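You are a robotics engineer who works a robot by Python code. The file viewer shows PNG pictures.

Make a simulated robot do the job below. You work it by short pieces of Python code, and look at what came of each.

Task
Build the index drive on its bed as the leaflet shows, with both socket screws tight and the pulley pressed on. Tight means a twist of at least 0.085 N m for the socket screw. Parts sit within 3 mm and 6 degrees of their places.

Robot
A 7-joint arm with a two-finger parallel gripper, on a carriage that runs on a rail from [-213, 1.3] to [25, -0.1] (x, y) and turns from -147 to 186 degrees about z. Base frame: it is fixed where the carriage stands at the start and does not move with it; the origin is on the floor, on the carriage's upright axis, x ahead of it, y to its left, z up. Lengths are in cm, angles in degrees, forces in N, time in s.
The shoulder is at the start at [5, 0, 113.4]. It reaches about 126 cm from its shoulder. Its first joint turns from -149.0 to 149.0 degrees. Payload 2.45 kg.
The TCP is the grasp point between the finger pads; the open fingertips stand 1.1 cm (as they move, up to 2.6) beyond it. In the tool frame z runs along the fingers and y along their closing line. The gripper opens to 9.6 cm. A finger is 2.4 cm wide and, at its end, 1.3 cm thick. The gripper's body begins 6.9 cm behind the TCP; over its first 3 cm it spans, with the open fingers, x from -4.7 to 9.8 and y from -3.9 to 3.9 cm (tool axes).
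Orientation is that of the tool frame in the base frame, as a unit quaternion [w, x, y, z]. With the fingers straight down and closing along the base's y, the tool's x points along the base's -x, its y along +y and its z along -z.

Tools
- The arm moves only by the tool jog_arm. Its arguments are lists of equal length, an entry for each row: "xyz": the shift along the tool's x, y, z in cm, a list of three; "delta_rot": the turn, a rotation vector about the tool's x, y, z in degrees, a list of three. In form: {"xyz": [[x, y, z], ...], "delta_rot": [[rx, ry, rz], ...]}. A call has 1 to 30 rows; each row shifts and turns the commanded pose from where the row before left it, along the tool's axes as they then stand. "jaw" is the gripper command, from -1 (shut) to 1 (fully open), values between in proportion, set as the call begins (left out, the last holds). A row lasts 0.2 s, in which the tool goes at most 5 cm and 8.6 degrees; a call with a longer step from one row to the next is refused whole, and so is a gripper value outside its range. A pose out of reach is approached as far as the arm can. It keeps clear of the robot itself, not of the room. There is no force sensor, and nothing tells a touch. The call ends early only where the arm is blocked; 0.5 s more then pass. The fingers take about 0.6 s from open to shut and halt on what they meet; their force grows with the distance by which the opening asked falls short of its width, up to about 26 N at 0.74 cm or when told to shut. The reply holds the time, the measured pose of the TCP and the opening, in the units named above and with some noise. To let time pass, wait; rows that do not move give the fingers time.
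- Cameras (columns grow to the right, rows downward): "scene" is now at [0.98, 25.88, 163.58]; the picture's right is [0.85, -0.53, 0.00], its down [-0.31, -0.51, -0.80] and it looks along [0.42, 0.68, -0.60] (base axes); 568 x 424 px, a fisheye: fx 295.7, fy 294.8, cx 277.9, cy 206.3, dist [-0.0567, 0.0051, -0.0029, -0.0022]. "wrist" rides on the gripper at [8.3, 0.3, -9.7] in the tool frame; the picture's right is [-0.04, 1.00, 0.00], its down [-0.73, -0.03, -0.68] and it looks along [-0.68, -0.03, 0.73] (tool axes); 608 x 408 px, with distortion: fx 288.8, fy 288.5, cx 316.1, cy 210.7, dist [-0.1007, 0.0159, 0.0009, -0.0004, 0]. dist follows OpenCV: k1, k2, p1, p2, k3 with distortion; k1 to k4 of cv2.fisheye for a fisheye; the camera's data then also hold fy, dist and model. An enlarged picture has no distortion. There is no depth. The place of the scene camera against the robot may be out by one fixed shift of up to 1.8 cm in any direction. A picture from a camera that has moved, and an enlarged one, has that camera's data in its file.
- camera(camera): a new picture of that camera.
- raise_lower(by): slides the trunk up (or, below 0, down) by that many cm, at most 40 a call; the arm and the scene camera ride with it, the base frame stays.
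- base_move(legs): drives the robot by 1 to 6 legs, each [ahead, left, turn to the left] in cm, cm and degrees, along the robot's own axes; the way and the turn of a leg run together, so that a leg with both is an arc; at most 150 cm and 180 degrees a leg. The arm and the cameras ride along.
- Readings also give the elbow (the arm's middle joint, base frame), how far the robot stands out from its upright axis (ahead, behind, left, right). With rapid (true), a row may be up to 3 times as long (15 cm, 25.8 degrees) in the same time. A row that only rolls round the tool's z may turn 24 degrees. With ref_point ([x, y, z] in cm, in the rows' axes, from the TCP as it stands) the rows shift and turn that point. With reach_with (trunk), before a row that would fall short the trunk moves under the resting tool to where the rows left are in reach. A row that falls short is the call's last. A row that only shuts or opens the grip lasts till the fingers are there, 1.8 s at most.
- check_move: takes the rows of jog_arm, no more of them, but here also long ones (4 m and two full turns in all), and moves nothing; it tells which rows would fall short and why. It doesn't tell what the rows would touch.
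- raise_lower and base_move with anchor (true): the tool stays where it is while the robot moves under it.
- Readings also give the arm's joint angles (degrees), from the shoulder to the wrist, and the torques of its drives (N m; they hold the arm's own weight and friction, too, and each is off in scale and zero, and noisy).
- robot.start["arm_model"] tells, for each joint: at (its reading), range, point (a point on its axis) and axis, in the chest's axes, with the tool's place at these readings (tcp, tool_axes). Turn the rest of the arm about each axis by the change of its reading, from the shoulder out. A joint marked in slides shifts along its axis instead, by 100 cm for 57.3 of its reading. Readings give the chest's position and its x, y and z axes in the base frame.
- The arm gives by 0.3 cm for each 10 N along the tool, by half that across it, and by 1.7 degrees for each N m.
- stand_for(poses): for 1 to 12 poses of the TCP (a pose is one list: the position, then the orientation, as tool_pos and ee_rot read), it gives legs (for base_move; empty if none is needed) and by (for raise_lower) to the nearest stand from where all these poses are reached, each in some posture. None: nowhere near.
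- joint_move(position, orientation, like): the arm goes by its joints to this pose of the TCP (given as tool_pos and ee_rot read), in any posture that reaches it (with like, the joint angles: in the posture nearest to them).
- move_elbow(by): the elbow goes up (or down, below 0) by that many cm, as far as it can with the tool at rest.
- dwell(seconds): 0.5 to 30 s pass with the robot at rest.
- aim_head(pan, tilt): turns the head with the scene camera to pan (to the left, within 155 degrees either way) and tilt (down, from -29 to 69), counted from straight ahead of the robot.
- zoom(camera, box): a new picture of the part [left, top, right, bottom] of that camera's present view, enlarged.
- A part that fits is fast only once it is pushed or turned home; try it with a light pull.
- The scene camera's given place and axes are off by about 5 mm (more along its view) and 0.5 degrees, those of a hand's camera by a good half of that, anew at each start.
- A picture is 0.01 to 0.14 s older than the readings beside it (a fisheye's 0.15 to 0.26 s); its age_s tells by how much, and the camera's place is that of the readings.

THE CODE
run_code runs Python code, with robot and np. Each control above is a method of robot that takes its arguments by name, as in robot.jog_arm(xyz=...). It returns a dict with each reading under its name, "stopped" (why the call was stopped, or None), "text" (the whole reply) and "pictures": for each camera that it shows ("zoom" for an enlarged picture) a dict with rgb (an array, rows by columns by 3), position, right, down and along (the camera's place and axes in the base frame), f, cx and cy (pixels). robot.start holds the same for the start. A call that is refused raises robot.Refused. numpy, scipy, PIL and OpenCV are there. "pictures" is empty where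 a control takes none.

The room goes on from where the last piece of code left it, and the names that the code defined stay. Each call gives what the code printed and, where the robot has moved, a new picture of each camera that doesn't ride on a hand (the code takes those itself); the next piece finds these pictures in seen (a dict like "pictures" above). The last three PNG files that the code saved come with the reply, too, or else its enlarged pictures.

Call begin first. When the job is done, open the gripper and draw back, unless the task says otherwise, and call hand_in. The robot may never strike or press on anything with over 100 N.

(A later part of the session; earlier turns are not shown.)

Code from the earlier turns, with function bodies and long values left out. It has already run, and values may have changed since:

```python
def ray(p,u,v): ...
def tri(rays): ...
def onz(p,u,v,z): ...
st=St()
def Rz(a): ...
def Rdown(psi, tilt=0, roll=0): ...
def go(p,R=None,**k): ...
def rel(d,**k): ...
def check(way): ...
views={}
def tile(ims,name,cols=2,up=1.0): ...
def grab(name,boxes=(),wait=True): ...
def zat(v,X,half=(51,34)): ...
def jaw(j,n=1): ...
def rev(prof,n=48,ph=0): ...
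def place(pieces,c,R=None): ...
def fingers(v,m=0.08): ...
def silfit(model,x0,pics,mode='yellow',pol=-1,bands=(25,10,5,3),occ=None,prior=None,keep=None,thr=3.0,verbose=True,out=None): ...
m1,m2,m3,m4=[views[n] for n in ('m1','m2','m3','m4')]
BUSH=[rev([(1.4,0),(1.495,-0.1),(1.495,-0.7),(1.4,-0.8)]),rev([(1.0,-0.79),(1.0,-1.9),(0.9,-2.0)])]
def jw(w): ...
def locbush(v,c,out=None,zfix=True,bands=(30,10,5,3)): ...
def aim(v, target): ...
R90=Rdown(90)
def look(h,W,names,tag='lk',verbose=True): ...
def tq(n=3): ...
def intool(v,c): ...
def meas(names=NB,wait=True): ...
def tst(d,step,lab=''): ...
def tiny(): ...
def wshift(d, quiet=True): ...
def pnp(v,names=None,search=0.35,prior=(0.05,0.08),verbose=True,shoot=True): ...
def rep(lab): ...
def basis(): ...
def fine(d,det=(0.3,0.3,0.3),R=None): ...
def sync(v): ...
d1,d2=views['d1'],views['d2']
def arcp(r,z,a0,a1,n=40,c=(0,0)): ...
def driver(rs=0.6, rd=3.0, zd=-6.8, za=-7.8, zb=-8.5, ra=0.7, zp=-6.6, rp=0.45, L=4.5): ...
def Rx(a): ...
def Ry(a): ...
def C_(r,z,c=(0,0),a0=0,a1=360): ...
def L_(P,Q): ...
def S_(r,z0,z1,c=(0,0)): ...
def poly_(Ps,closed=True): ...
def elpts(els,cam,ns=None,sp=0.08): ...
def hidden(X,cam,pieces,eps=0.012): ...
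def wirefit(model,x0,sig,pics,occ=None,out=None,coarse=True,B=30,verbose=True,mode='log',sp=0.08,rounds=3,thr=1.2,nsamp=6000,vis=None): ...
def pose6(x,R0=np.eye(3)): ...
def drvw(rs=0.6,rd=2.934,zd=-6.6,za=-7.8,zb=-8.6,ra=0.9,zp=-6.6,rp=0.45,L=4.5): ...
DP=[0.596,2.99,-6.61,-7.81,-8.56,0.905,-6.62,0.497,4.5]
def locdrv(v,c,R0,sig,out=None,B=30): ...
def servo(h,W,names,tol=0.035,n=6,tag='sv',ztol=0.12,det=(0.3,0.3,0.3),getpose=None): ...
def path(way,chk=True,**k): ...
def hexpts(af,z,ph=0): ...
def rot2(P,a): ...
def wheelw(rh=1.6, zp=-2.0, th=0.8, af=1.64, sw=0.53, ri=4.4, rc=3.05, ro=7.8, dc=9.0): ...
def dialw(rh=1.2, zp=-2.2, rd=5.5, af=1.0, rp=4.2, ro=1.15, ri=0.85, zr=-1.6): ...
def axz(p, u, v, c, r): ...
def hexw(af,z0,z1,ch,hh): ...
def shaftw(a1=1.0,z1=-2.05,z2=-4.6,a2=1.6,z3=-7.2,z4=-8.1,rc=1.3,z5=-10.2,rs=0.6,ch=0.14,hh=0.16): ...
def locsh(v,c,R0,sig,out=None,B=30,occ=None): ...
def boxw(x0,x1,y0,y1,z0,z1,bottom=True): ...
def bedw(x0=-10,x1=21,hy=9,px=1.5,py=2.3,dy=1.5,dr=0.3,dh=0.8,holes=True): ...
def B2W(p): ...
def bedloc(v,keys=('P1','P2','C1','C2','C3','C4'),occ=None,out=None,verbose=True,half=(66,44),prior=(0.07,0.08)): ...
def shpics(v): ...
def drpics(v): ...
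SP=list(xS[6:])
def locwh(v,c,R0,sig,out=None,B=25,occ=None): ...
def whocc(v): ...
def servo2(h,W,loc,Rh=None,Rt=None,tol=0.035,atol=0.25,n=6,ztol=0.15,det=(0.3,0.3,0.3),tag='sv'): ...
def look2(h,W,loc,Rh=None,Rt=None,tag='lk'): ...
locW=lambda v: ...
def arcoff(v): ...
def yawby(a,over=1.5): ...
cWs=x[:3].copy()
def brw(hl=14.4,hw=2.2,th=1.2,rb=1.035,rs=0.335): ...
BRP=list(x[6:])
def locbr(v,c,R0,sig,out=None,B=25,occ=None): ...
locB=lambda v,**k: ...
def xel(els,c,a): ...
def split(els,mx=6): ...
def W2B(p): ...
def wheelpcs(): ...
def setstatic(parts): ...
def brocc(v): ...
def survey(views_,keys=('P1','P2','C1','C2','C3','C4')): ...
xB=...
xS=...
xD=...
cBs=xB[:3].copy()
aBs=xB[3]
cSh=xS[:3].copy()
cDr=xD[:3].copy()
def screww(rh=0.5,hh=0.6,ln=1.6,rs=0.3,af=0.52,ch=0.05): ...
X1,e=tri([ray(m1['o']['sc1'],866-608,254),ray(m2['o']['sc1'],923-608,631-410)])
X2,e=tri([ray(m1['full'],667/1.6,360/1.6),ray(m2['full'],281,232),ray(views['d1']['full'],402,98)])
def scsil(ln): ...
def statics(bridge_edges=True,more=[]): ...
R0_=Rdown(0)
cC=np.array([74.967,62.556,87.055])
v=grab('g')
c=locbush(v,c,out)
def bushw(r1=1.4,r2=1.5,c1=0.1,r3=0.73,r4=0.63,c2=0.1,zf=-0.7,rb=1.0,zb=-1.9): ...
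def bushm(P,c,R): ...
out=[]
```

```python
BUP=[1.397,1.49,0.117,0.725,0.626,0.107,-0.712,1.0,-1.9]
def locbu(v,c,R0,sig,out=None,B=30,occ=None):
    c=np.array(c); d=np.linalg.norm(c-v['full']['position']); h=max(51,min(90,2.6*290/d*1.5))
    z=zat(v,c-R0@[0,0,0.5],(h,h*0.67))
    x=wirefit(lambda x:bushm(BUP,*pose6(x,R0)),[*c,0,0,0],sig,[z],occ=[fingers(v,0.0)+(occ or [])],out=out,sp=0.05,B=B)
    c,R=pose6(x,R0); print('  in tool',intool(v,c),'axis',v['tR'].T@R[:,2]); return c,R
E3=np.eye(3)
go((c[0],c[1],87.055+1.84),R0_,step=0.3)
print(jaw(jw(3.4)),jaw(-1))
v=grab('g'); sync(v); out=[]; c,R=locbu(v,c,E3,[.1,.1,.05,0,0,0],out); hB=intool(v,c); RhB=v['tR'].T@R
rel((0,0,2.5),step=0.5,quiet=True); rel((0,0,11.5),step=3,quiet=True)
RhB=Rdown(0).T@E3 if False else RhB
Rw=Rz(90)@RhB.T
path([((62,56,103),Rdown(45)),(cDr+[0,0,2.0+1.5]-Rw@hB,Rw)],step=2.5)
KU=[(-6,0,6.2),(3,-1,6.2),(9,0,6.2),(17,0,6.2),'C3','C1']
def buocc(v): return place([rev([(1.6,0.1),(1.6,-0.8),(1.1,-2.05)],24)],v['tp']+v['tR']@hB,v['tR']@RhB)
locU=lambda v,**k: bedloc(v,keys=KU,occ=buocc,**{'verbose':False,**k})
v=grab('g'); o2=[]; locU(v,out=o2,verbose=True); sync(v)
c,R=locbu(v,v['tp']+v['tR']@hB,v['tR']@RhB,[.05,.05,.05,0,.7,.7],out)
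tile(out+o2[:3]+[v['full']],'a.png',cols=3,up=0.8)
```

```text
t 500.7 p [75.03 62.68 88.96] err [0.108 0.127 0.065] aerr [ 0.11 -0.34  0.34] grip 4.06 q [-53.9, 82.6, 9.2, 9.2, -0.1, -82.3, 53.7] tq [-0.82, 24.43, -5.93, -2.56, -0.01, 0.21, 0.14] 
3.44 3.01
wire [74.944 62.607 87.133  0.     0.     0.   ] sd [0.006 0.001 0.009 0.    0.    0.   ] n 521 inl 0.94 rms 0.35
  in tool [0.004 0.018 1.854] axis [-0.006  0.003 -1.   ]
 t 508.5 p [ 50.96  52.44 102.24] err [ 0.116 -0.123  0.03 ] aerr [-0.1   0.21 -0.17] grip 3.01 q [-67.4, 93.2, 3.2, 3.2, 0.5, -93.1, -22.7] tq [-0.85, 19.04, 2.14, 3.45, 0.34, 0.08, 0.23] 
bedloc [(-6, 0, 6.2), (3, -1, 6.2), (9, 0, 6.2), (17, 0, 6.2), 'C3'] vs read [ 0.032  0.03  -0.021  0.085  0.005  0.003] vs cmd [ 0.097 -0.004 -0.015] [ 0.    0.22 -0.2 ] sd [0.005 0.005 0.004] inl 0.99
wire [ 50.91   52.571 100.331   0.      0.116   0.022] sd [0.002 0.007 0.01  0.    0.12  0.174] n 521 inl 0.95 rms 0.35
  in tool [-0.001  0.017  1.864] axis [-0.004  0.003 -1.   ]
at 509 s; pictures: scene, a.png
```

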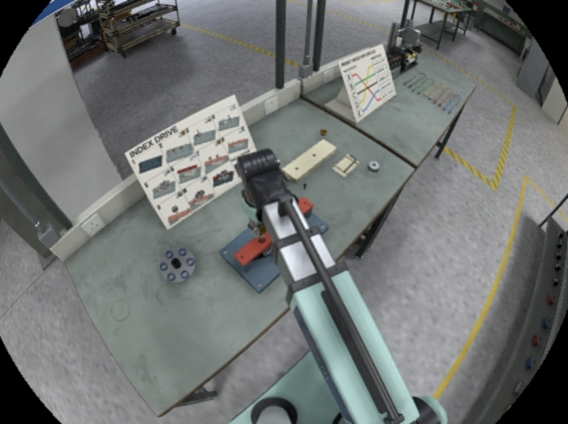

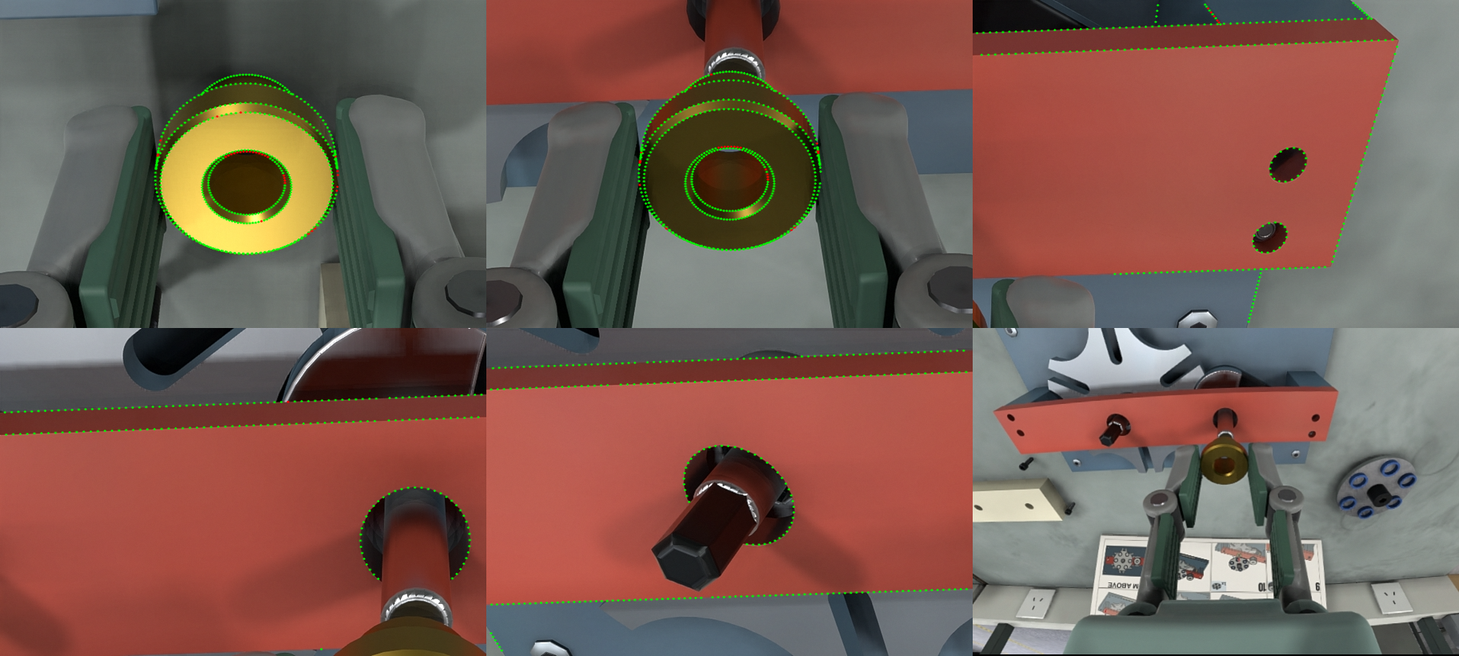

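```python
hB=(hB+intool(v,c))/2; hBb=hB+RhB@np.array([0,0,-2.0])
G1=cBs+Rz(aBs)@[-5.5,0,0]; G2=cBs+Rz(aBs)@[3.5,0,0]; print(G1,G2)
KU=[(-6,0,6.2),(9,0,6.2),(17,0,6.2)]
tgt=np.array([50.819,52.582,96.856])
go(tgt+[0,0,0.5]-Rw@hBb,Rw,step=0.3)
v,e,ea=servo2(hBb,tgt+[0,0,0.35],locU,RhB,Rz(90),tol=0.04,atol=(0.5,0.5,5))
print(tq())
rel((0,0,-0.9),step=0.1,quiet=True); print(tq()); v,e,ea=look2(hBb,G1,locU,RhB,Rz(90))
if abs(v['tp'][2]-v['cp'][2])<0.13:
    rel((0,0,e[2]+0.3),step=0.15,quiet=True); print(tq()); v,e,ea=look2(hBb,G1,locU,RhB,Rz(90))
out=[]; c,R=locbu(v,v['tp']+v['tR']@hB,v['tR']@RhB,[.05,.05,.05,0,.7,.7],out)
tile(out+[v['full']],'a.png')
```

```text
[50.815 52.617 93.67 ] [59.815 52.572 93.67 ]
 t 510.2 p [ 50.94  52.64 101.41] err [0.097 0.068 0.195] aerr [-0.1   0.21  0.31] grip 3.01 q [-67.5, 92.3, 3.2, 3.2, 0.5, -92.3, -23.0] tq [-1.72, 18.82, -0.63, 2.25, 0.14, 0.19, 0.09] 
 servo err [-0.009 -0.052 -0.233] ang [ 0.04 -0.24 -0.29] sd [0.007 0.005 0.005]
 servo err [ 0.085 -0.032 -0.024] ang [-0.21  0.06  0.08] sd [0.006 0.005 0.005]
 servo err [ 0.023 -0.015  0.059] ang [-0.2   0.06  0.08] sd [0.006 0.005 0.005]
[-1.543 19.043 -0.23   2.66   0.003  0.15   0.17 ]
[-0.77  18.657 -0.707  2.257  0.077  0.287  0.19 ]
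 target - part [ 0.009  0.013 -2.649] ang [-0.17  0.06  0.08] actual-cmd [0.01  0.008 0.072] tq [-0.8, 18.36, -1.2, 1.94, 0.08, 0.3, 0.14] grip 3.01
[-1.213 19.313 -2.92   0.293  0.063  0.187  0.2  ]
 target - part [ 0.007  0.022 -0.188] ang [-0.18  0.04  0.07] actual-cmd [ 0.014 -0.002 -0.04 ] tq [-0.85, 19.07, -2.53, 0.13, 0.1, 0.15, 0.23] grip 3.01
wire [50.807 52.594 95.846  0.     0.066 -0.089] sd [0.002 0.007 0.011 0.    0.125 0.182] n 522 inl 0.86 rms 0.44
  in tool [-0.004  0.017  1.871] axis [-0.005  0.005 -1.   ]
at 526 s; pictures: scene, a.png
```

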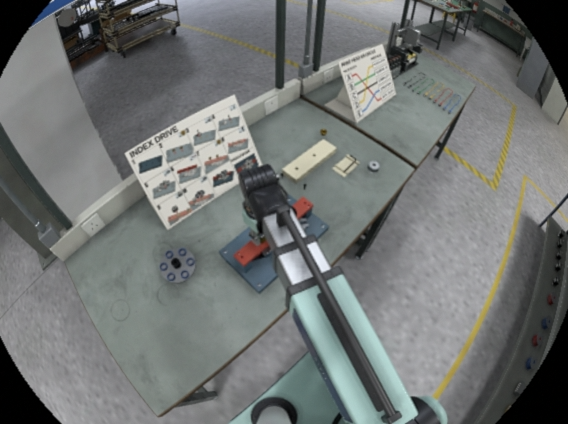

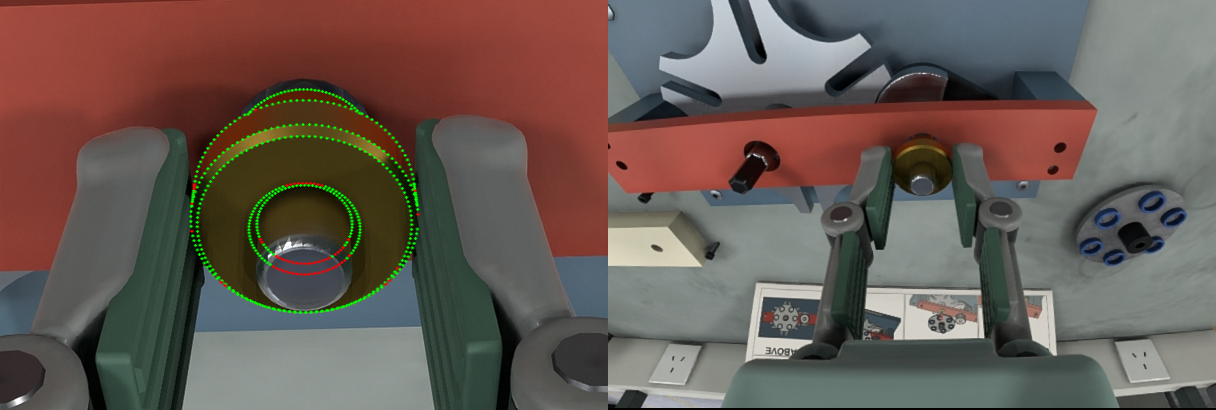

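```python
rel((0,0,-0.7),step=0.1,quiet=True); print(tq()); v,e,ea=look2(hBb,G1-[0,0,1.2],locU,RhB,Rz(90))
assert abs(v['tp'][2]-v['cp'][2])<0.13
rel((0,0,e[2]-0.2),step=0.1,quiet=True); print(tq()); v,e,ea=look2(hBb,G1-[0,0,1.2],locU,RhB,Rz(90))
rel((0,0,0.15),quiet=True); jaw(jw(4.2)); rel((0,0,2),step=0.5,quiet=True); rel((0,0,4),step=2,quiet=True)
v=grab('g'); bedloc(v,KU); sync(v); out=[]
c,R=locbu(v,G1+[0,0,0.8],E3,[.05,.05,.05,0,.5,.5],out,occ=place(drvw(*DP)[1],cDr)); print(c-G1); cU1=c.copy()
cDb=np.array([107.55,74.6,87.055])
for tl in (0,5,8,10,12,15):
    print(tl,check([((90,62,104),Rdown(44)),(cDb+[0,0,8],Rdown(44,tl)),(cDb+[0,0,1.85],Rdown(44,tl))]))
tile(out+[v['full']],'a.png')
```

```text
[-0.82  18.773 -3.357  0.533  0.01   0.273  0.213]
 target - part [ 0.005  0.012 -0.734] ang [-0.15  0.04  0.07] actual-cmd [0.015 0.011 0.006] tq [-1.32, 19.13, -2.4, 0.86, 0.13, 0.19, 0.17] grip 3.01
[-1.137 15.667 -4.063 -0.2    0.093  0.11   0.217]
 target - part [ 0.013  0.026 -0.024] ang [-0.13  0.03  0.08] actual-cmd [ 0.008 -0.002  0.23 ] tq [-1.82, 15.96, -3.47, -0.92, 0.05, 0.16, 0.14] grip 3.01
bedloc [(-6, 0, 6.2), (9, 0, 6.2), (17, 0, 6.2)] vs read [-0.077 -0.051 -0.019  0.046  0.037  0.071] vs cmd [0.074 0.055 0.004] [ 0.02  0.01 -0.01] sd [0.007 0.006 0.005] inl 0.98
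wire [50.8   52.584 94.509  0.     0.1    0.018] sd [0.002 0.007 0.017 0.    0.241 0.249] n 387 inl 0.98 rms 0.42
  in tool [0.122 0.07  7.767] axis [-0.008  0.002 -1.   ]
[-0.014 -0.033  0.84 ]
0 would fall short: row 3, 4 (row 3: joint 3, 4 at its end (1 is at the shoulder); short by 3.4 cm and 0.0 degrees; no clear posture reaches the last pose from here; with reach_with the robot looks for a place from which the rows are in reach)
5 would fall short: row 3, 4 (row 3: joint 3, 4 at its end (1 is at the shoulder); short by 1.4 cm and 0.0 degrees; no clear posture reaches the last pose from here; with reach_with the robot looks for a place from which the rows are in reach)
8 would fall short: row 4 (row 4: joint 3, 4 at its end (1 is at the shoulder); short by 4.1 cm and 0.0 degrees; no clear posture reaches the last pose from here; it does with the tool turned by [21.0, -22.0, 0.0] degrees about the base axes; with reach_with the robot looks for a place from which the rows are in reach)
10 every row is in reach
12 every row is in reach
15 every row is in reach
at 538 s; pictures: scene, a.png
```

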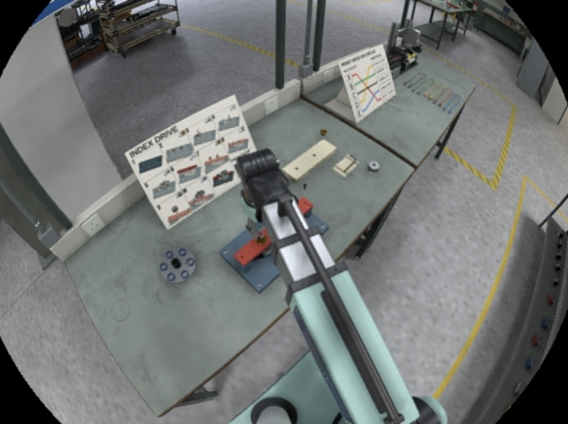

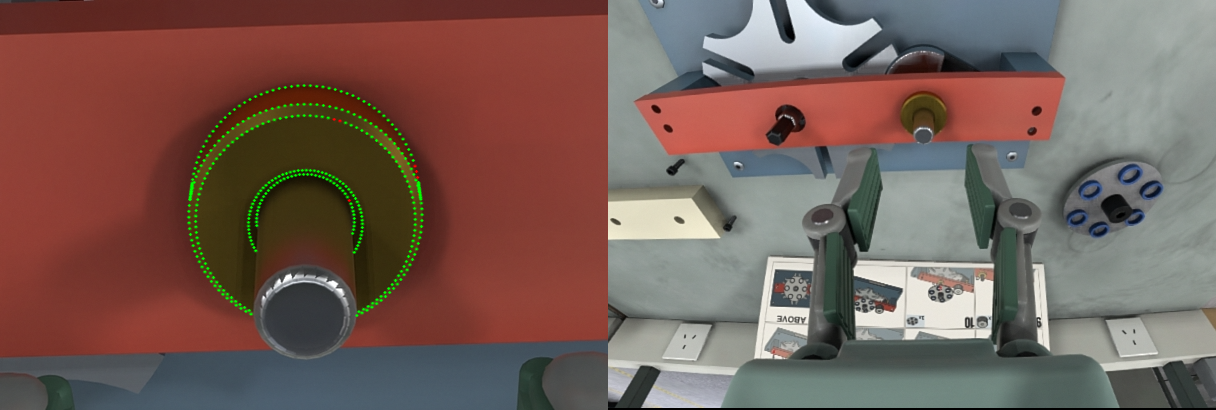

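```python
Rt=Rdown(44,12)
path([((st.cp[0],st.cp[1],104),None),((90,62,104),Rdown(44)),(cDb+[-1.5,-1.5,9],Rt)],jaw=jw(4.6))
v=grab('g'); sync(v); out=[]; c=locbush(v,cDb,out,bands=(45,20,8,3)); c,R=locbu(v,c,E3,[.1,.1,.05,0,0,0],out)
tile(out+[v['full']],'a.png')
```

```text
t 542.5 p [105.86  73.15  96.08] err [-0.19   0.05   0.025] aerr [-0.27  0.    0.03] grip 4.61 q [-43.6, 88.1, 15.9, 15.9, 0.0, -76.2, -0.3] tq [-1.19, 33.5, -2.77, 0.45, 0.06, 0.55, 0.21] 
fit [107.211  74.317] sd [0.003 0.003] n [189] inl 0.79 rms 0.63
wire [107.23   74.329  87.017   0.      0.      0.   ] sd [0.006 0.006 0.013 0.    0.    0.   ] n 529 inl 0.92 rms 0.33
  in tool [ 0.122 -0.008  9.221] axis [-0.207 -0.003 -0.978]
at 543 s; pictures: scene, a.png
```

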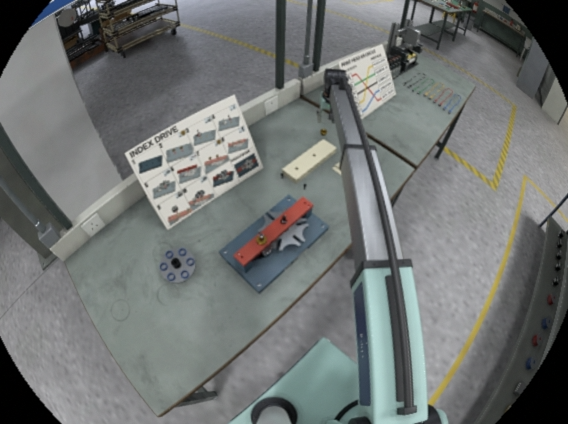

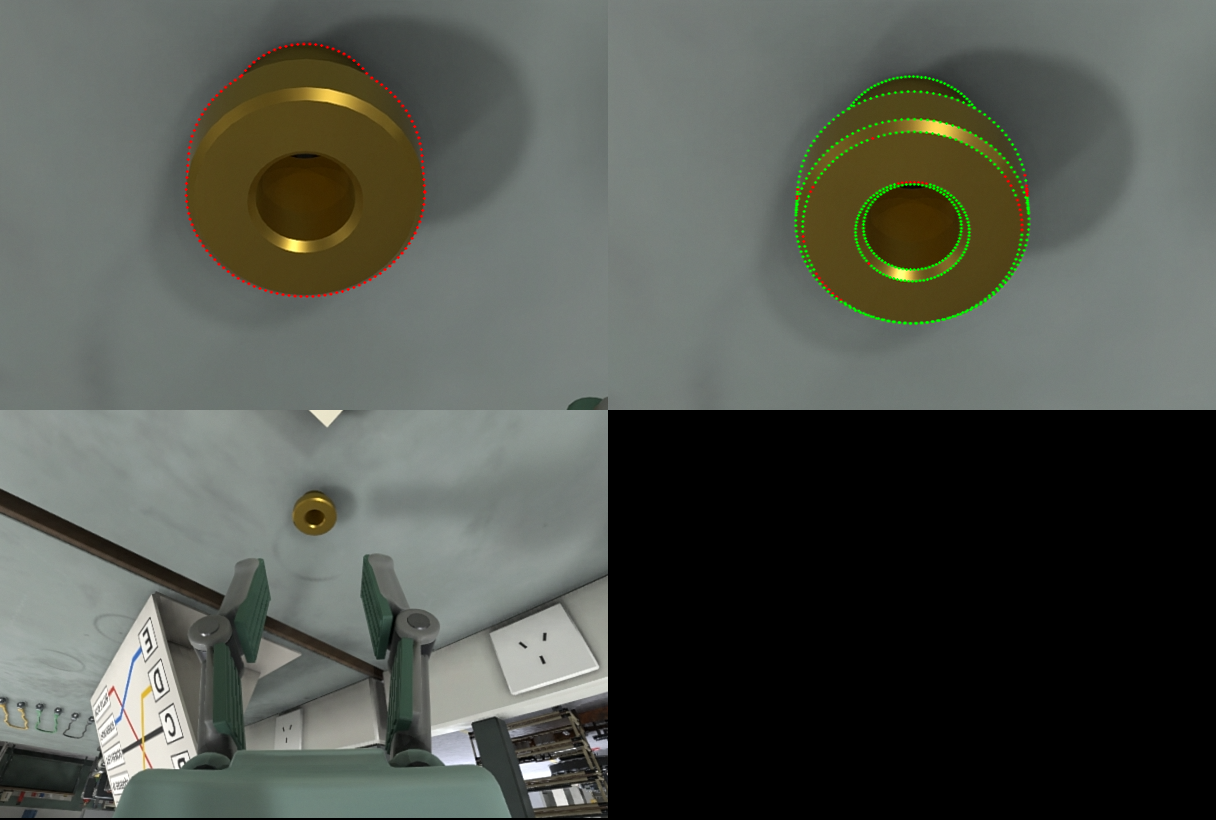

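```python
go(c-[0,0,0.4]-Rt@np.array([0,0,1.95]),Rt,step=1.0,jaw=jw(4.1))
v=grab('g'); sync(v); out=[]; c,R=locbu(v,c,E3,[.1,.1,.05,0,0,0],out)
assert abs(intool(v,c)[1])<0.3
print(jaw(jw(3.4)),jaw(-1))
v=grab('g'); c,R=locbu(v,c,E3,[.1,.1,.05,0,0,0],out); hB=intool(v,c); RhB=v['tR'].T@R
rel((-0.5,-0.5,2),step=0.5,quiet=True); rel((-2,-2,6),step=2,quiet=True)
Rw=RhB.T; spot=np.array([85,45,87.055])
path([(spot+[0,0,8]-Rw@hB,Rw),(spot+[0,0,0.8]-Rw@hB,Rw)],step=2.5)
v=grab('g'); sync(v); c,R=locbu(v,v['tp']+v['tR']@hB,v['tR']@RhB,[.05,.05,.05,0,.7,.7],out); print(c,R[:,2])
tile(out+[v['full']],'a.png')
```

```text
t 545.1 p [107.03  74.09  88.57] err [0.092 0.042 0.046] aerr [-0.12 -0.06  0.04] grip 4.12 q [-43.6, 83.9, 16.5, 16.5, -0.1, -71.9, -0.3] tq [-1.82, 33.58, -5.79, -1.12, 0.08, 0.56, 0.21] 
wire [107.252  74.381  87.07    0.      0.      0.   ] sd [0.007 0.006 0.009 0.    0.    0.   ] n 549 inl 0.94 rms 0.43
  in tool [-0.125 -0.049  1.506] axis [-0.208 -0.001 -0.978]
3.42 2.94
wire [107.201  74.43   87.076   0.      0.      0.   ] sd [0.007 0.006 0.009 0.    0.    0.   ] n 524 inl 0.94 rms 0.48
  in tool [-0.121  0.021  1.514] axis [-0.207 -0.001 -0.978]
 t 553.7 p [84.72 44.67 89.38] err [ 0.018 -0.015  0.069] aerr [-0.3   0.23  0.  ] grip 2.94 q [-38.6, 81.4, 6.2, 6.2, 1.0, -69.8, -5.6] tq [-0.67, 21.6, -7.49, -3.22, 0.07, 0.49, 0.24] 
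wire [84.977 44.98  87.917  0.    -0.24  -0.107] sd [0.007 0.006 0.009 0.    0.113 0.115] n 524 inl 0.94 rms 0.39
  in tool [-0.118  0.022  1.508] axis [-0.209  0.003 -0.978]
[84.977 44.98  87.917] [0.002 0.009 1.   ]
at 554 s; pictures: scene, a.png
```

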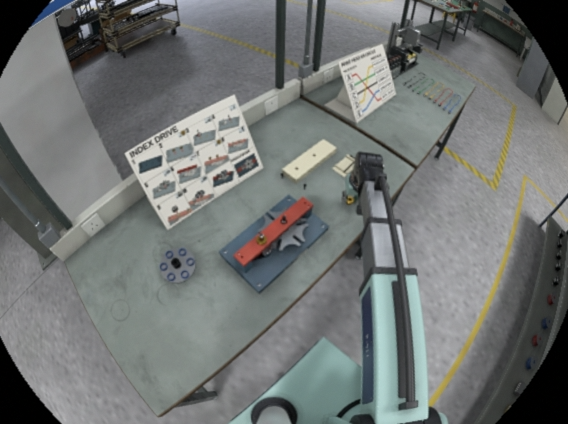

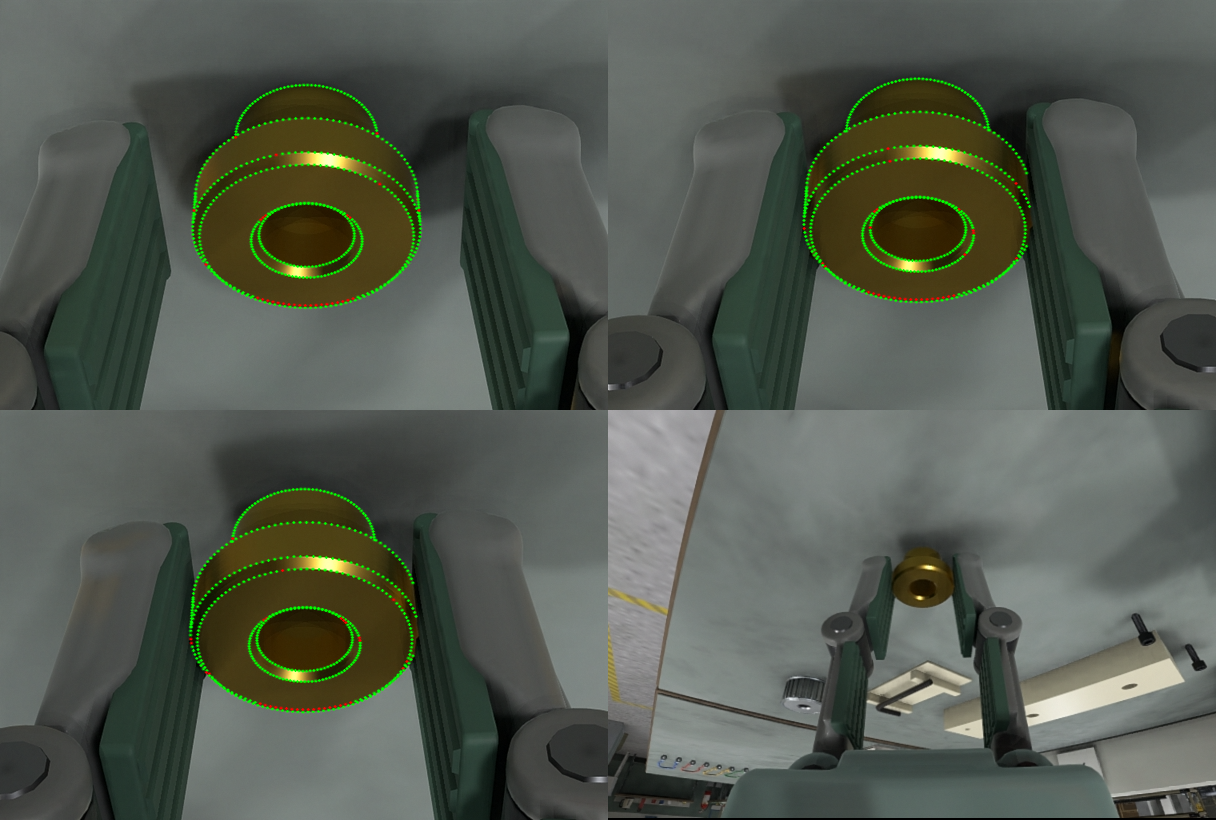

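```python
rel((0,0,87.055-c[2]-0.03),step=0.15,quiet=True); jaw(jw(4.4)); rel((0,0,3),step=0.7,quiet=True)
go((c[0],c[1],91.5),R90,step=1.0)
v=grab('g'); sync(v); out=[]; c,R=locbu(v,(c[0],c[1],87.055),E3,[.15,.15,.05,0,0,0],out)
go(c+[0,0,1.86],R90,step=0.3,jaw=jw(4.0))
print(jaw(jw(3.4)),jaw(-1))
v=grab('g'); sync(v); c,R=locbu(v,c,E3,[.1,.1,.05,0,0,0],out); hB=intool(v,c); RhB=v['tR'].T@R
rel((0,0,2.5),step=0.5,quiet=True); rel((0,0,11.5),step=3,quiet=True)
Rw=RhB.T; hBb=hB+RhB@np.array([0,0,-2.0])
path([(cSh+[0,0,3]-Rw@hBb,Rw),(cSh+[0,0,1.0]-Rw@hBb,Rw)],step=2.0)
KU=[(-6,0,6.2),(9,0,6.2),(17.5,0,6.2),(3,0,6.2)]
statics(more=[(([],BUSH),cU1,0)])
v=grab('g'); locU(v,verbose=True); sync(v)
c,R=locbu(v,v['tp']+v['tR']@hB,v['tR']@RhB,[.05,.05,.05,0,.7,.7],out); hB=(hB+intool(v,c))/2; hBb=hB+RhB@np.array([0,0,-2.0])
tile(out+[v['full']],'a.png')
```

```text
t 559.6 p [85.01 44.89 91.5 ] err [ 0.033 -0.09  -0.   ] aerr [ 0.24 -0.24 -0.16] grip 4.35 q [-38.9, 84.0, 7.4, 7.4, -0.1, -83.7, -50.9] tq [-2.11, 24.41, -5.61, -2.32, -0.03, 0.16, 0.15] 
wire [84.973 44.952 87.058  0.     0.     0.   ] sd [0.001 0.006 0.011 0.    0.    0.   ] n 511 inl 0.95 rms 0.37
  in tool [-0.009 -0.013  4.414] axis [-0.003 -0.006 -1.   ]
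 t 562.3 p [85.09 44.94 88.98] err [ 0.117 -0.012  0.062] aerr [-0.24  0.08  0.32] grip 3.98 q [-39.0, 82.0, 7.6, 7.6, -0.1, -82.2, -51.2] tq [-1.99, 23.69, -7.5, -2.23, 0.04, 0.26, 0.1] 
3.41 3.03
wire [84.954 44.963 87.121  0.     0.     0.   ] sd [0.002 0.007 0.01  0.    0.    0.   ] n 523 inl 0.92 rms 0.44
  in tool [-0.027  0.019  1.87 ] axis [ 0.004  0.001 -1.   ]
 t 570.1 p [ 59.94  52.63 101.35] err [0.08  0.106 0.041] aerr [ 0.22  0.24 -0.03] grip 2.96 q [-59.7, 92.2, 4.3, 4.3, 0.3, -92.3, -30.5] tq [-0.51, 19.63, 0.1, 2.66, 0.21, 0.27, 0.18] 
bedloc [(-6, 0, 6.2), (9, 0, 6.2), (17.5, 0, 6.2), (3, 0, 6.2)] vs read [-0.04  -0.012  0.017  0.063 -0.026  0.035] vs cmd [ 0.037  0.012 -0.006] [ 0.41  0.24 -0.01] sd [0.007 0.005 0.004] inl 0.98
wire [59.867 52.567 99.439  0.    -0.021 -0.198] sd [0.002 0.007 0.011 0.    0.125 0.18 ] n 500 inl 0.95 rms 0.34
  in tool [-0.025  0.019  1.865] axis [ 0.004  0.005 -1.   ]
at 571 s; pictures: scene, a.png
```

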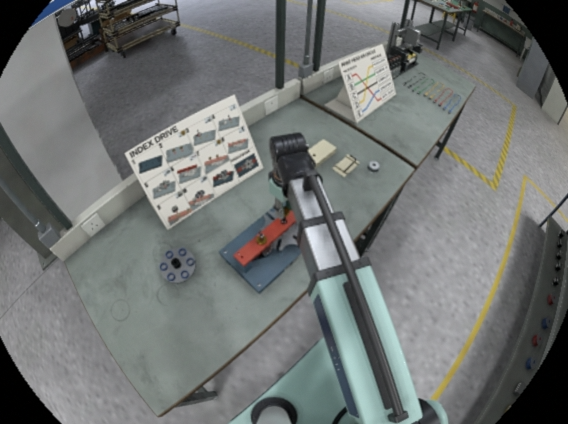

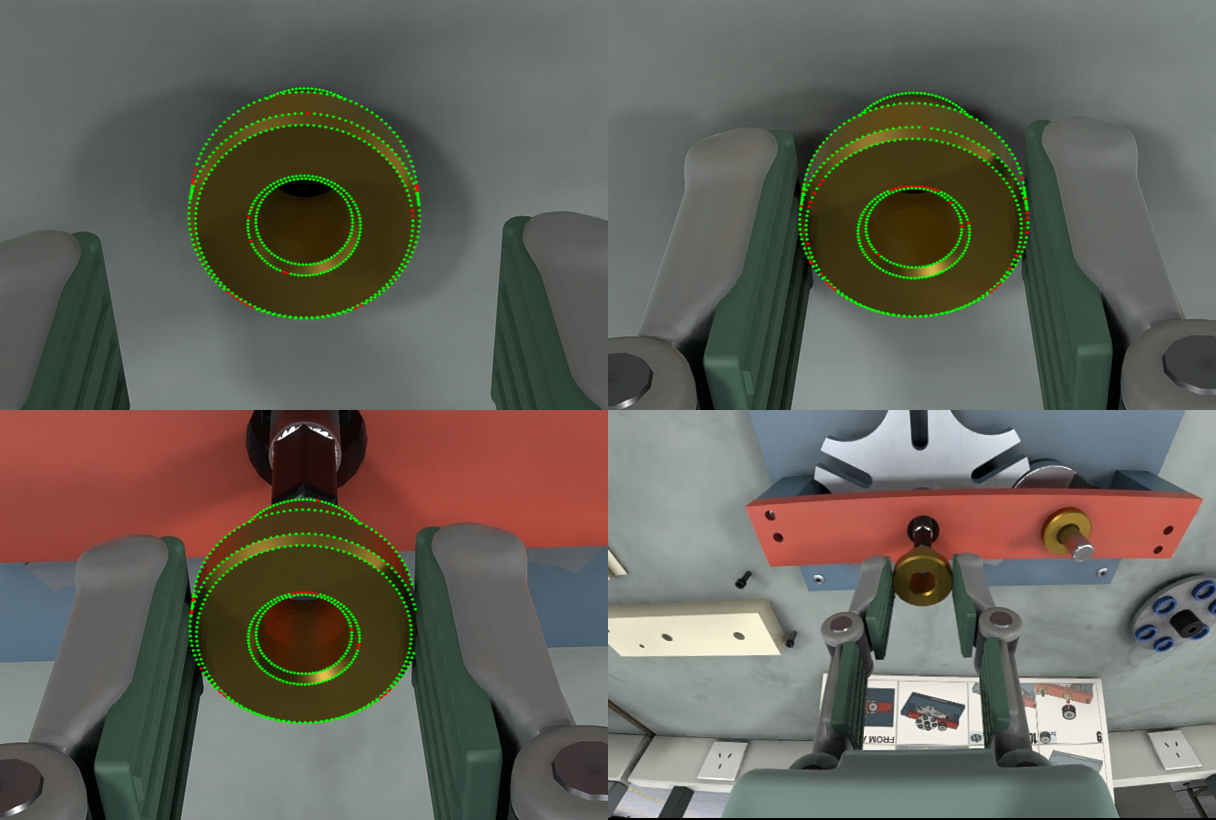

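```python
tgt=np.array([59.83,52.555,96.44])
v,e,ea=servo2(hBb,tgt+[0,0,0.35],locU,RhB,E3,tol=0.04,atol=(0.5,0.5,5))
print(tq())
rel((0,0,-0.9),step=0.1,quiet=True); print(tq()); v,e,ea=look2(hBb,G2,locU,RhB,E3)
assert abs(v['tp'][2]-v['cp'][2])<0.13
rel((0,0,e[2]+0.3),step=0.1,quiet=True); print(tq()); v,e,ea=look2(hBb,G2,locU,RhB,E3)
assert abs(v['tp'][2]-v['cp'][2])<0.13 and np.linalg.norm(e[:2])<0.08
rel((0,0,-0.75),step=0.1,quiet=True); print(tq()); v,e,ea=look2(hBb,G2-[0,0,1.2],locU,RhB,E3)
assert abs(v['tp'][2]-v['cp'][2])<0.13
rel((0,0,e[2]-0.2),step=0.1,quiet=True); print(tq()); v,e,ea=look2(hBb,G2-[0,0,1.2],locU,RhB,E3)
out=[]; c,R=locbu(v,v['tp']+v['tR']@hB,v['tR']@RhB,[.05,.05,.05,0,.7,.7],out); print(c-G2)
tile(out+[v['full']],'a.png')
```

```text
servo err [-0.03  -0.023 -0.65 ] ang [-0.41 -0.24  0.01] sd [0.007 0.005 0.004]
 servo err [-0.001  0.016 -0.033] ang [-0.04  0.12  0.02] sd [0.007 0.005 0.004]
[-0.907 20.64  -0.847  2.11   0.023  0.183  0.267]
[-1.19  20.493 -1.147  2.347  0.023  0.133  0.233]
 target - part [-0.015  0.02  -2.235] ang [-0.04  0.12  0.01] actual-cmd [-0.002  0.014 -0.018] tq [-1.43, 20.7, -0.8, 2.22, 0.06, 0.12, 0.28] grip 2.96
[-0.937 20.573 -2.853  1.017 -0.003  0.22   0.203]
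 target - part [-0.055  0.042 -0.237] ang [-0.04  0.1   0.01] actual-cmd [ 0.04  -0.009 -0.081] tq [-0.61, 20.32, -2.42, 1.36, -0.14, 0.06, 0.2] grip 2.96
[-0.967 20.453 -3.087  0.257  0.057  0.197  0.2  ]
 target - part [-0.022  0.038 -0.689] ang [0.03 0.14 0.02] actual-cmd [ 0.005 -0.    -0.079] tq [-1.53, 20.58, -3.26, 1.08, 0.17, 0.2, 0.24] grip 2.96
[-1.923 17.163 -3.55  -0.05   0.023  0.173  0.193]
 target - part [-0.014  0.035 -0.029] ang [-0.    0.07  0.04] actual-cmd [0.001 0.    0.149] tq [-0.66, 17.06, -3.22, 0.54, -0.11, 0.14, 0.23] grip 2.96
wire [59.826 52.53  94.5    0.    -0.392 -0.259] sd [0.002 0.008 0.012 0.    0.155 0.205] n 501 inl 0.84 rms 0.50
  in tool [-0.019  0.019  1.866] axis [-0.003  0.006 -1.   ]
[ 0.011 -0.042  0.831]
at 594 s; pictures: scene, a.png
```

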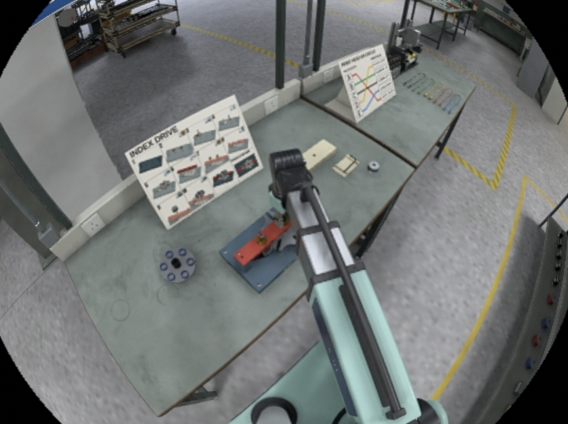

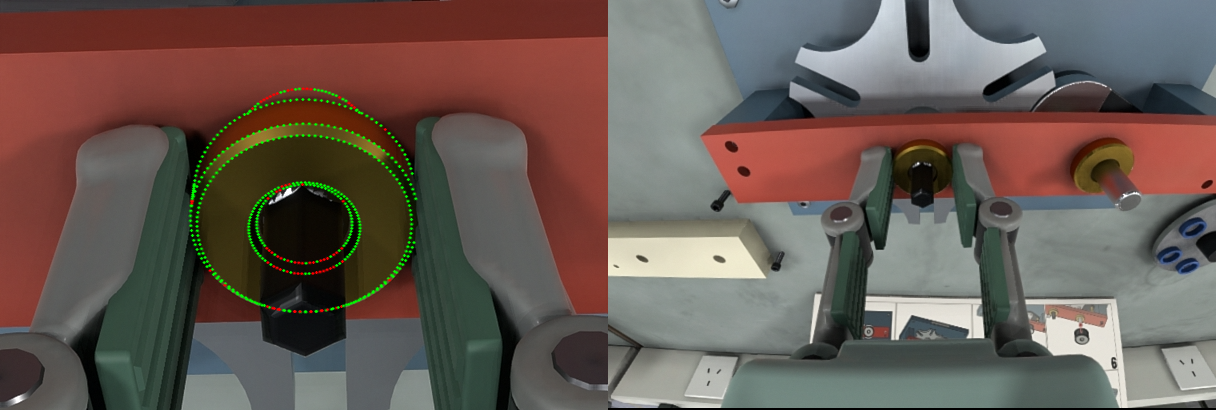

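```python
rel((0,0,0.15),quiet=True); jaw(jw(4.2)); rel((0,0,2),step=0.5,quiet=True); rel((0,0,4),step=2,quiet=True)
v=grab('g'); bedloc(v,KU+['C3','C4']); sync(v); out=[]
cU2,R=locbu(v,G2+[0,0,0.8],E3,[.05,.05,.05,0,.5,.5],out,occ=place(shaftw(*SP)[1],cSh,Rz(30))); print(cU2-G2)
statics(more=[(([],BUSH),cU1,0),(([],BUSH),cU2,0)])
cs1=np.array([78.91,60.36,87.4])
path([((72,56,102),R90),((cs1[0],cs1[1]-3,94),R90)],jaw=jw(3.0))
va=grab('sa'); bedloc(va,['P2','C4',(21,4,0),(21,-2,0)]); sync(va); za=zat(va,cs1-[0,0,1])
path([((cs1[0]+2,cs1[1],94),Rdown(170))])
vb=grab('sb'); bedloc(vb,['P2','C4',(21,4,0),(21,-2,0)]); sync(vb); zb=zat(vb,cs1-[0,0,1])
tile([za,zb],'a.png',up=1.2)
```

```text
bedloc [(-6, 0, 6.2), (9, 0, 6.2), (17.5, 0, 6.2), (3, 0, 6.2), 'C3', 'C4'] vs read [-0.051 -0.048  0.03   0.039  0.026  0.02 ] vs cmd [ 0.004 -0.003 -0.044] [-0.05  0.07 -0.  ] sd [0.009 0.004 0.004] inl 0.95
wire [59.832 52.526 94.526  0.    -0.015  0.067] sd [0.002 0.007 0.017 0.    0.228 0.243] n 418 inl 0.99 rms 0.44
  in tool [-0.043  0.012  7.797] axis [ 0.004 -0.001 -1.   ]
[ 0.017 -0.046  0.856]
 t 599.4 p [78.79 57.23 93.91] err [-0.12 -0.13 -0.09] aerr [-0.24  0.41 -0.16] grip 2.99 q [-49.1, 86.2, 8.7, 8.7, 0.0, -86.6, -40.7] tq [-1.09, 25.92, -4.76, -1.37, -0.15, 0.33, 0.16] 
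bedloc ['P2', 'C4', (21, 4, 0), (21, -2, 0)] vs read [ 0.019  0.023 -0.053 -0.011 -0.057 -0.048] vs cmd [-0.016 -0.061 -0.093] [-0.25  0.19 -0.23] sd [0.009 0.006 0.008] inl 0.96
 t 602.9 p [81.   60.29 94.13] err [ 0.09 -0.07  0.13] aerr [-0.01 -0.11  0.02] grip 2.99 q [-49.4, 86.5, 9.7, 9.7, -0.1, -86.4, -120.6] tq [-1.52, 25.33, -3.82, -0.13, 0.04, 0.19, 0.32] 
bedloc ['P2', 'C4', (21, 4, 0), (21, -2, 0)] vs read [-0.065  0.057  0.022  0.044 -0.025  0.033] vs cmd [-0.007 -0.047  0.085] [-0.   -0.08  0.  ] sd [0.008 0.007 0.008] inl 0.94
at 603 s; pictures: scene, a.png
```

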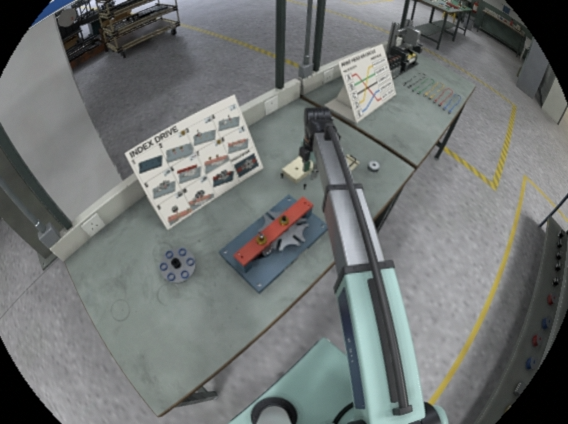

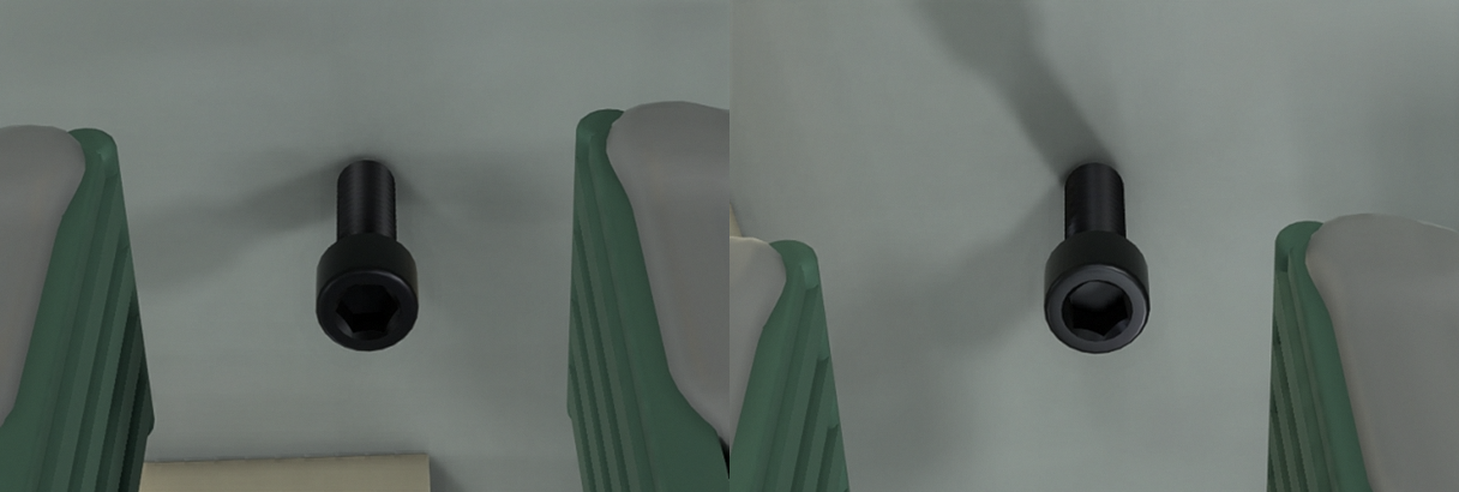

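```python
def screww(rh=0.5,hh=0.6,ln=1.7,rs=0.3,ch=0.05,rk=0.33):
    els=[C_(rh-ch,0),C_(rh,-ch),C_(rh,-hh+0.03),S_(rh,-ch,-hh+0.03),S_(rs,-hh,-hh-ln+0.06),C_(rs,-hh-ln+0.06),C_(rk,0)]
    return els,[rev([(rh-ch,0),(rh,-ch),(rh,-hh+0.03)],32),rev([(rs,-hh),(rs,-hh-ln+0.06)],24)]
out=[]
x=wirefit(lambda x:(*screww(*x[6:]),*pose6(x)),[*cs1,0,0,0,0.5,0.6,1.7,0.3,0.05,0.33],[.05,.05,.06,0,0,0,.01,.04,.08,.01,.02,.02],[za,zb],out=out,B=20,sp=0.03); SCP=list(x[6:]); cs1=x[:3].copy()
def locsc(v,c,R0,sig,out=None,B=30,occ=None,fm=0.0):
    c=np.array(c); z=zat(v,c-R0@[0,0,0.8],(51,34))
    x=wirefit(lambda x:(*screww(*SCP),*pose6(x,R0)),[*c,0,0,0],sig,[z],occ=[fingers(v,fm)+(occ or [])],out=out,sp=0.03,B=B)
    c,R=pose6(x,R0); print('  in tool',intool(v,c),'axis',v['tR'].T@R[:,2]); return c,R
path([((cs1[0],cs1[1],94),R90),((cs1[0],cs1[1],91),R90)],jaw=jw(2.2),step=1.5)
v=grab('g'); bedloc(v,['P2','C4',(21,4,0)]); sync(v); c,R=locsc(v,cs1,E3,[.06,.06,.02,0,0,0],out)
tile(out,'a.png')
```

```text
wire [78.893 60.352 87.463  0.     0.     0.     0.484  0.619  1.685  0.295  0.02   0.327] sd [0.001 0.001 0.003 0.    0.    0.    0.001 0.006 0.01  0.001 0.002 0.002] n 930 inl 0.94 rms 0.57
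 t 606.7 p [79.01 60.54 91.07] err [0.117 0.188 0.07 ] aerr [-0.16 -0.32  0.  ] grip 2.21 q [-50.6, 84.2, 9.4, 9.4, -0.2, -84.2, -39.3] tq [-0.73, 24.99, -5.54, -1.06, 0.1, 0.3, 0.15] 
bedloc ['C4', (21, 4, 0)] vs read [-0.077 -0.092 -0.    -0.037  0.009 -0.051] vs cmd [0.061 0.058 0.025] [-0.15 -0.23 -0.01] sd [0.007 0.008 0.016] inl 1.00
wire [78.899 60.359 87.465  0.     0.     0.   ] sd [0.001 0.009 0.015 0.    0.    0.   ] n 461 inl 0.88 rms 0.61
  in tool [0.042 0.07  3.561] axis [ 0.003 -0.004 -1.   ]
at 607 s; pictures: scene, a.png
```

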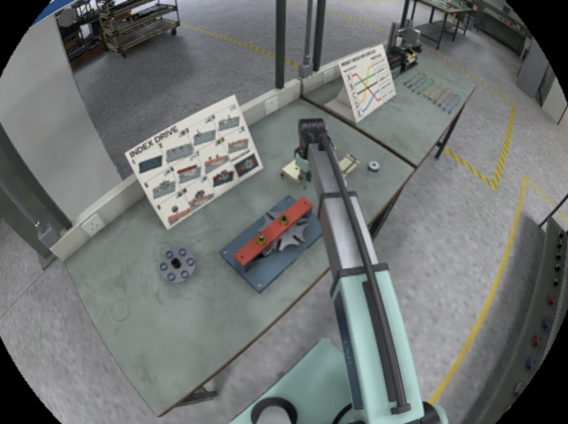

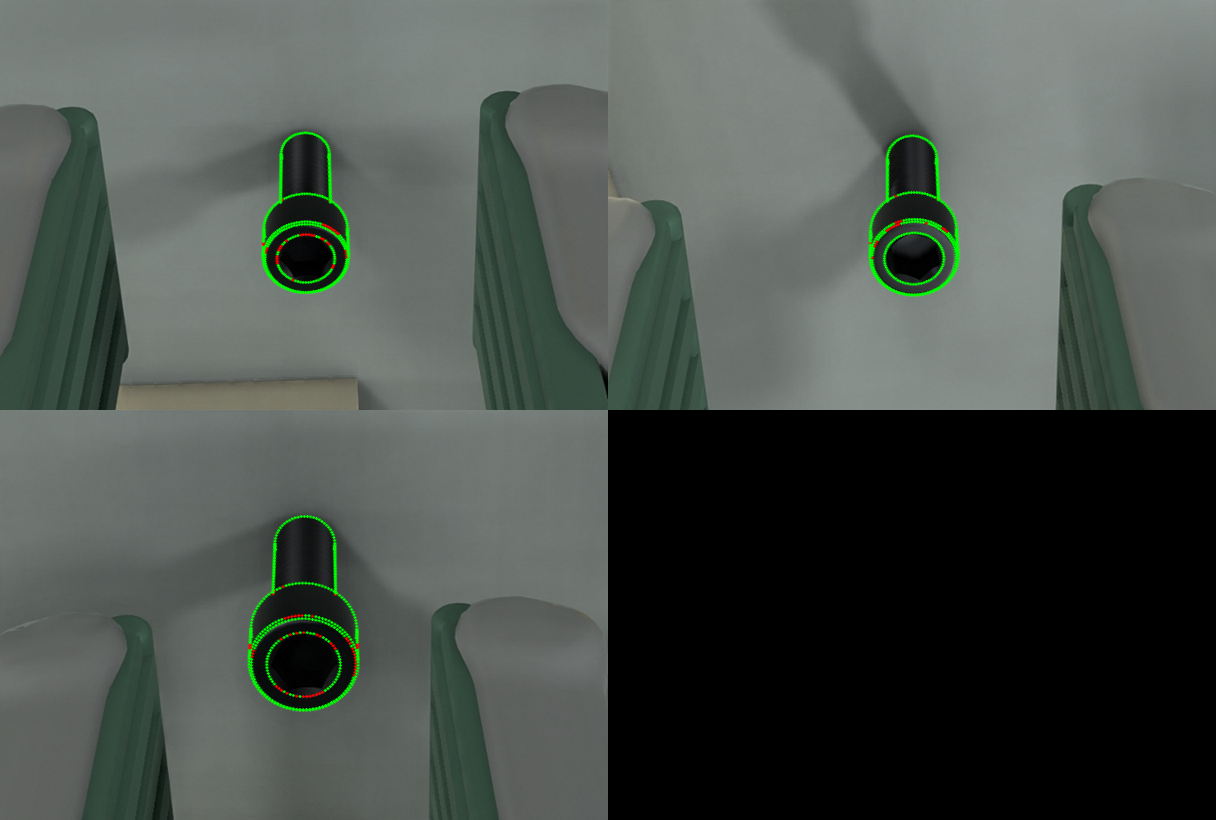

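```python
hs=np.array([0,0.018,1.93])
go(c-R90@hs,R90,step=0.25)
for i in range(5):
    v=grab('g'); bedloc(v,['C4',(21,4,0)],verbose=False); sync(v); out=[]; c,R=locsc(v,cs1,E3,[.06,.06,.02,0,0,0],out)
    e=v['tR']@(intool(v,c)-hs); et_=intool(v,c)-hs
    if abs(et_[1])<0.045 and abs(et_[0])<0.07 and abs(et_[2])<0.08: break
    fine(np.sign(e)*np.maximum(np.abs(e)*0.55,np.abs(e)-0.035),det=(0.15,0.15,0.3))
print(jaw(jw(1.35)),jaw(-1))
v=grab('g'); bedloc(v,['C4',(21,4,0)],verbose=False); c,R=locsc(v,cs1,E3,[.06,.06,.02,0,1,1],out); hS1=intool(v,c); RhS=v['tR'].T@R
rel((0,0,2),step=0.3,quiet=True)
v=grab('g'); c,R=locsc(v,v['tp']+v['tR']@hS1,v['tR']@RhS,[.04,.04,.02,0,1,1],out)
tile(out,'a.png')
```

```text
t 609.0 p [78.93 60.23 89.43] err [ 0.013 -0.129  0.035] aerr [0.24 0.08 0.  ] grip 2.21 q [-50.4, 83.0, 9.4, 9.4, 0.3, -83.0, -39.5] tq [-0.95, 25.8, -5.97, -1.29, 0.03, 0.33, 0.22] 
wire [78.9   60.347 87.469  0.     0.     0.   ] sd [0.001 0.009 0.013 0.    0.    0.   ] n 467 inl 0.85 rms 0.61
  in tool [-0.041 -0.019  1.925] axis [-0.004  0.002 -1.   ]
1.32 1.01
wire [78.85  60.343 87.476  0.     0.201 -1.276] sd [0.002 0.01  0.014 0.    0.122 0.07 ] n 455 inl 0.86 rms 0.66
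  in tool [-0.038  0.028  1.92 ] axis [-0.     0.025 -1.   ]
wire [78.806 60.31  89.565  0.     0.078  0.112] sd [0.002 0.01  0.014 0.    0.12  0.069] n 461 inl 0.81 rms 0.62
  in tool [-0.033  0.025  1.912] axis [ 0.001  0.023 -1.   ]
at 614 s; pictures: scene, a.png
```

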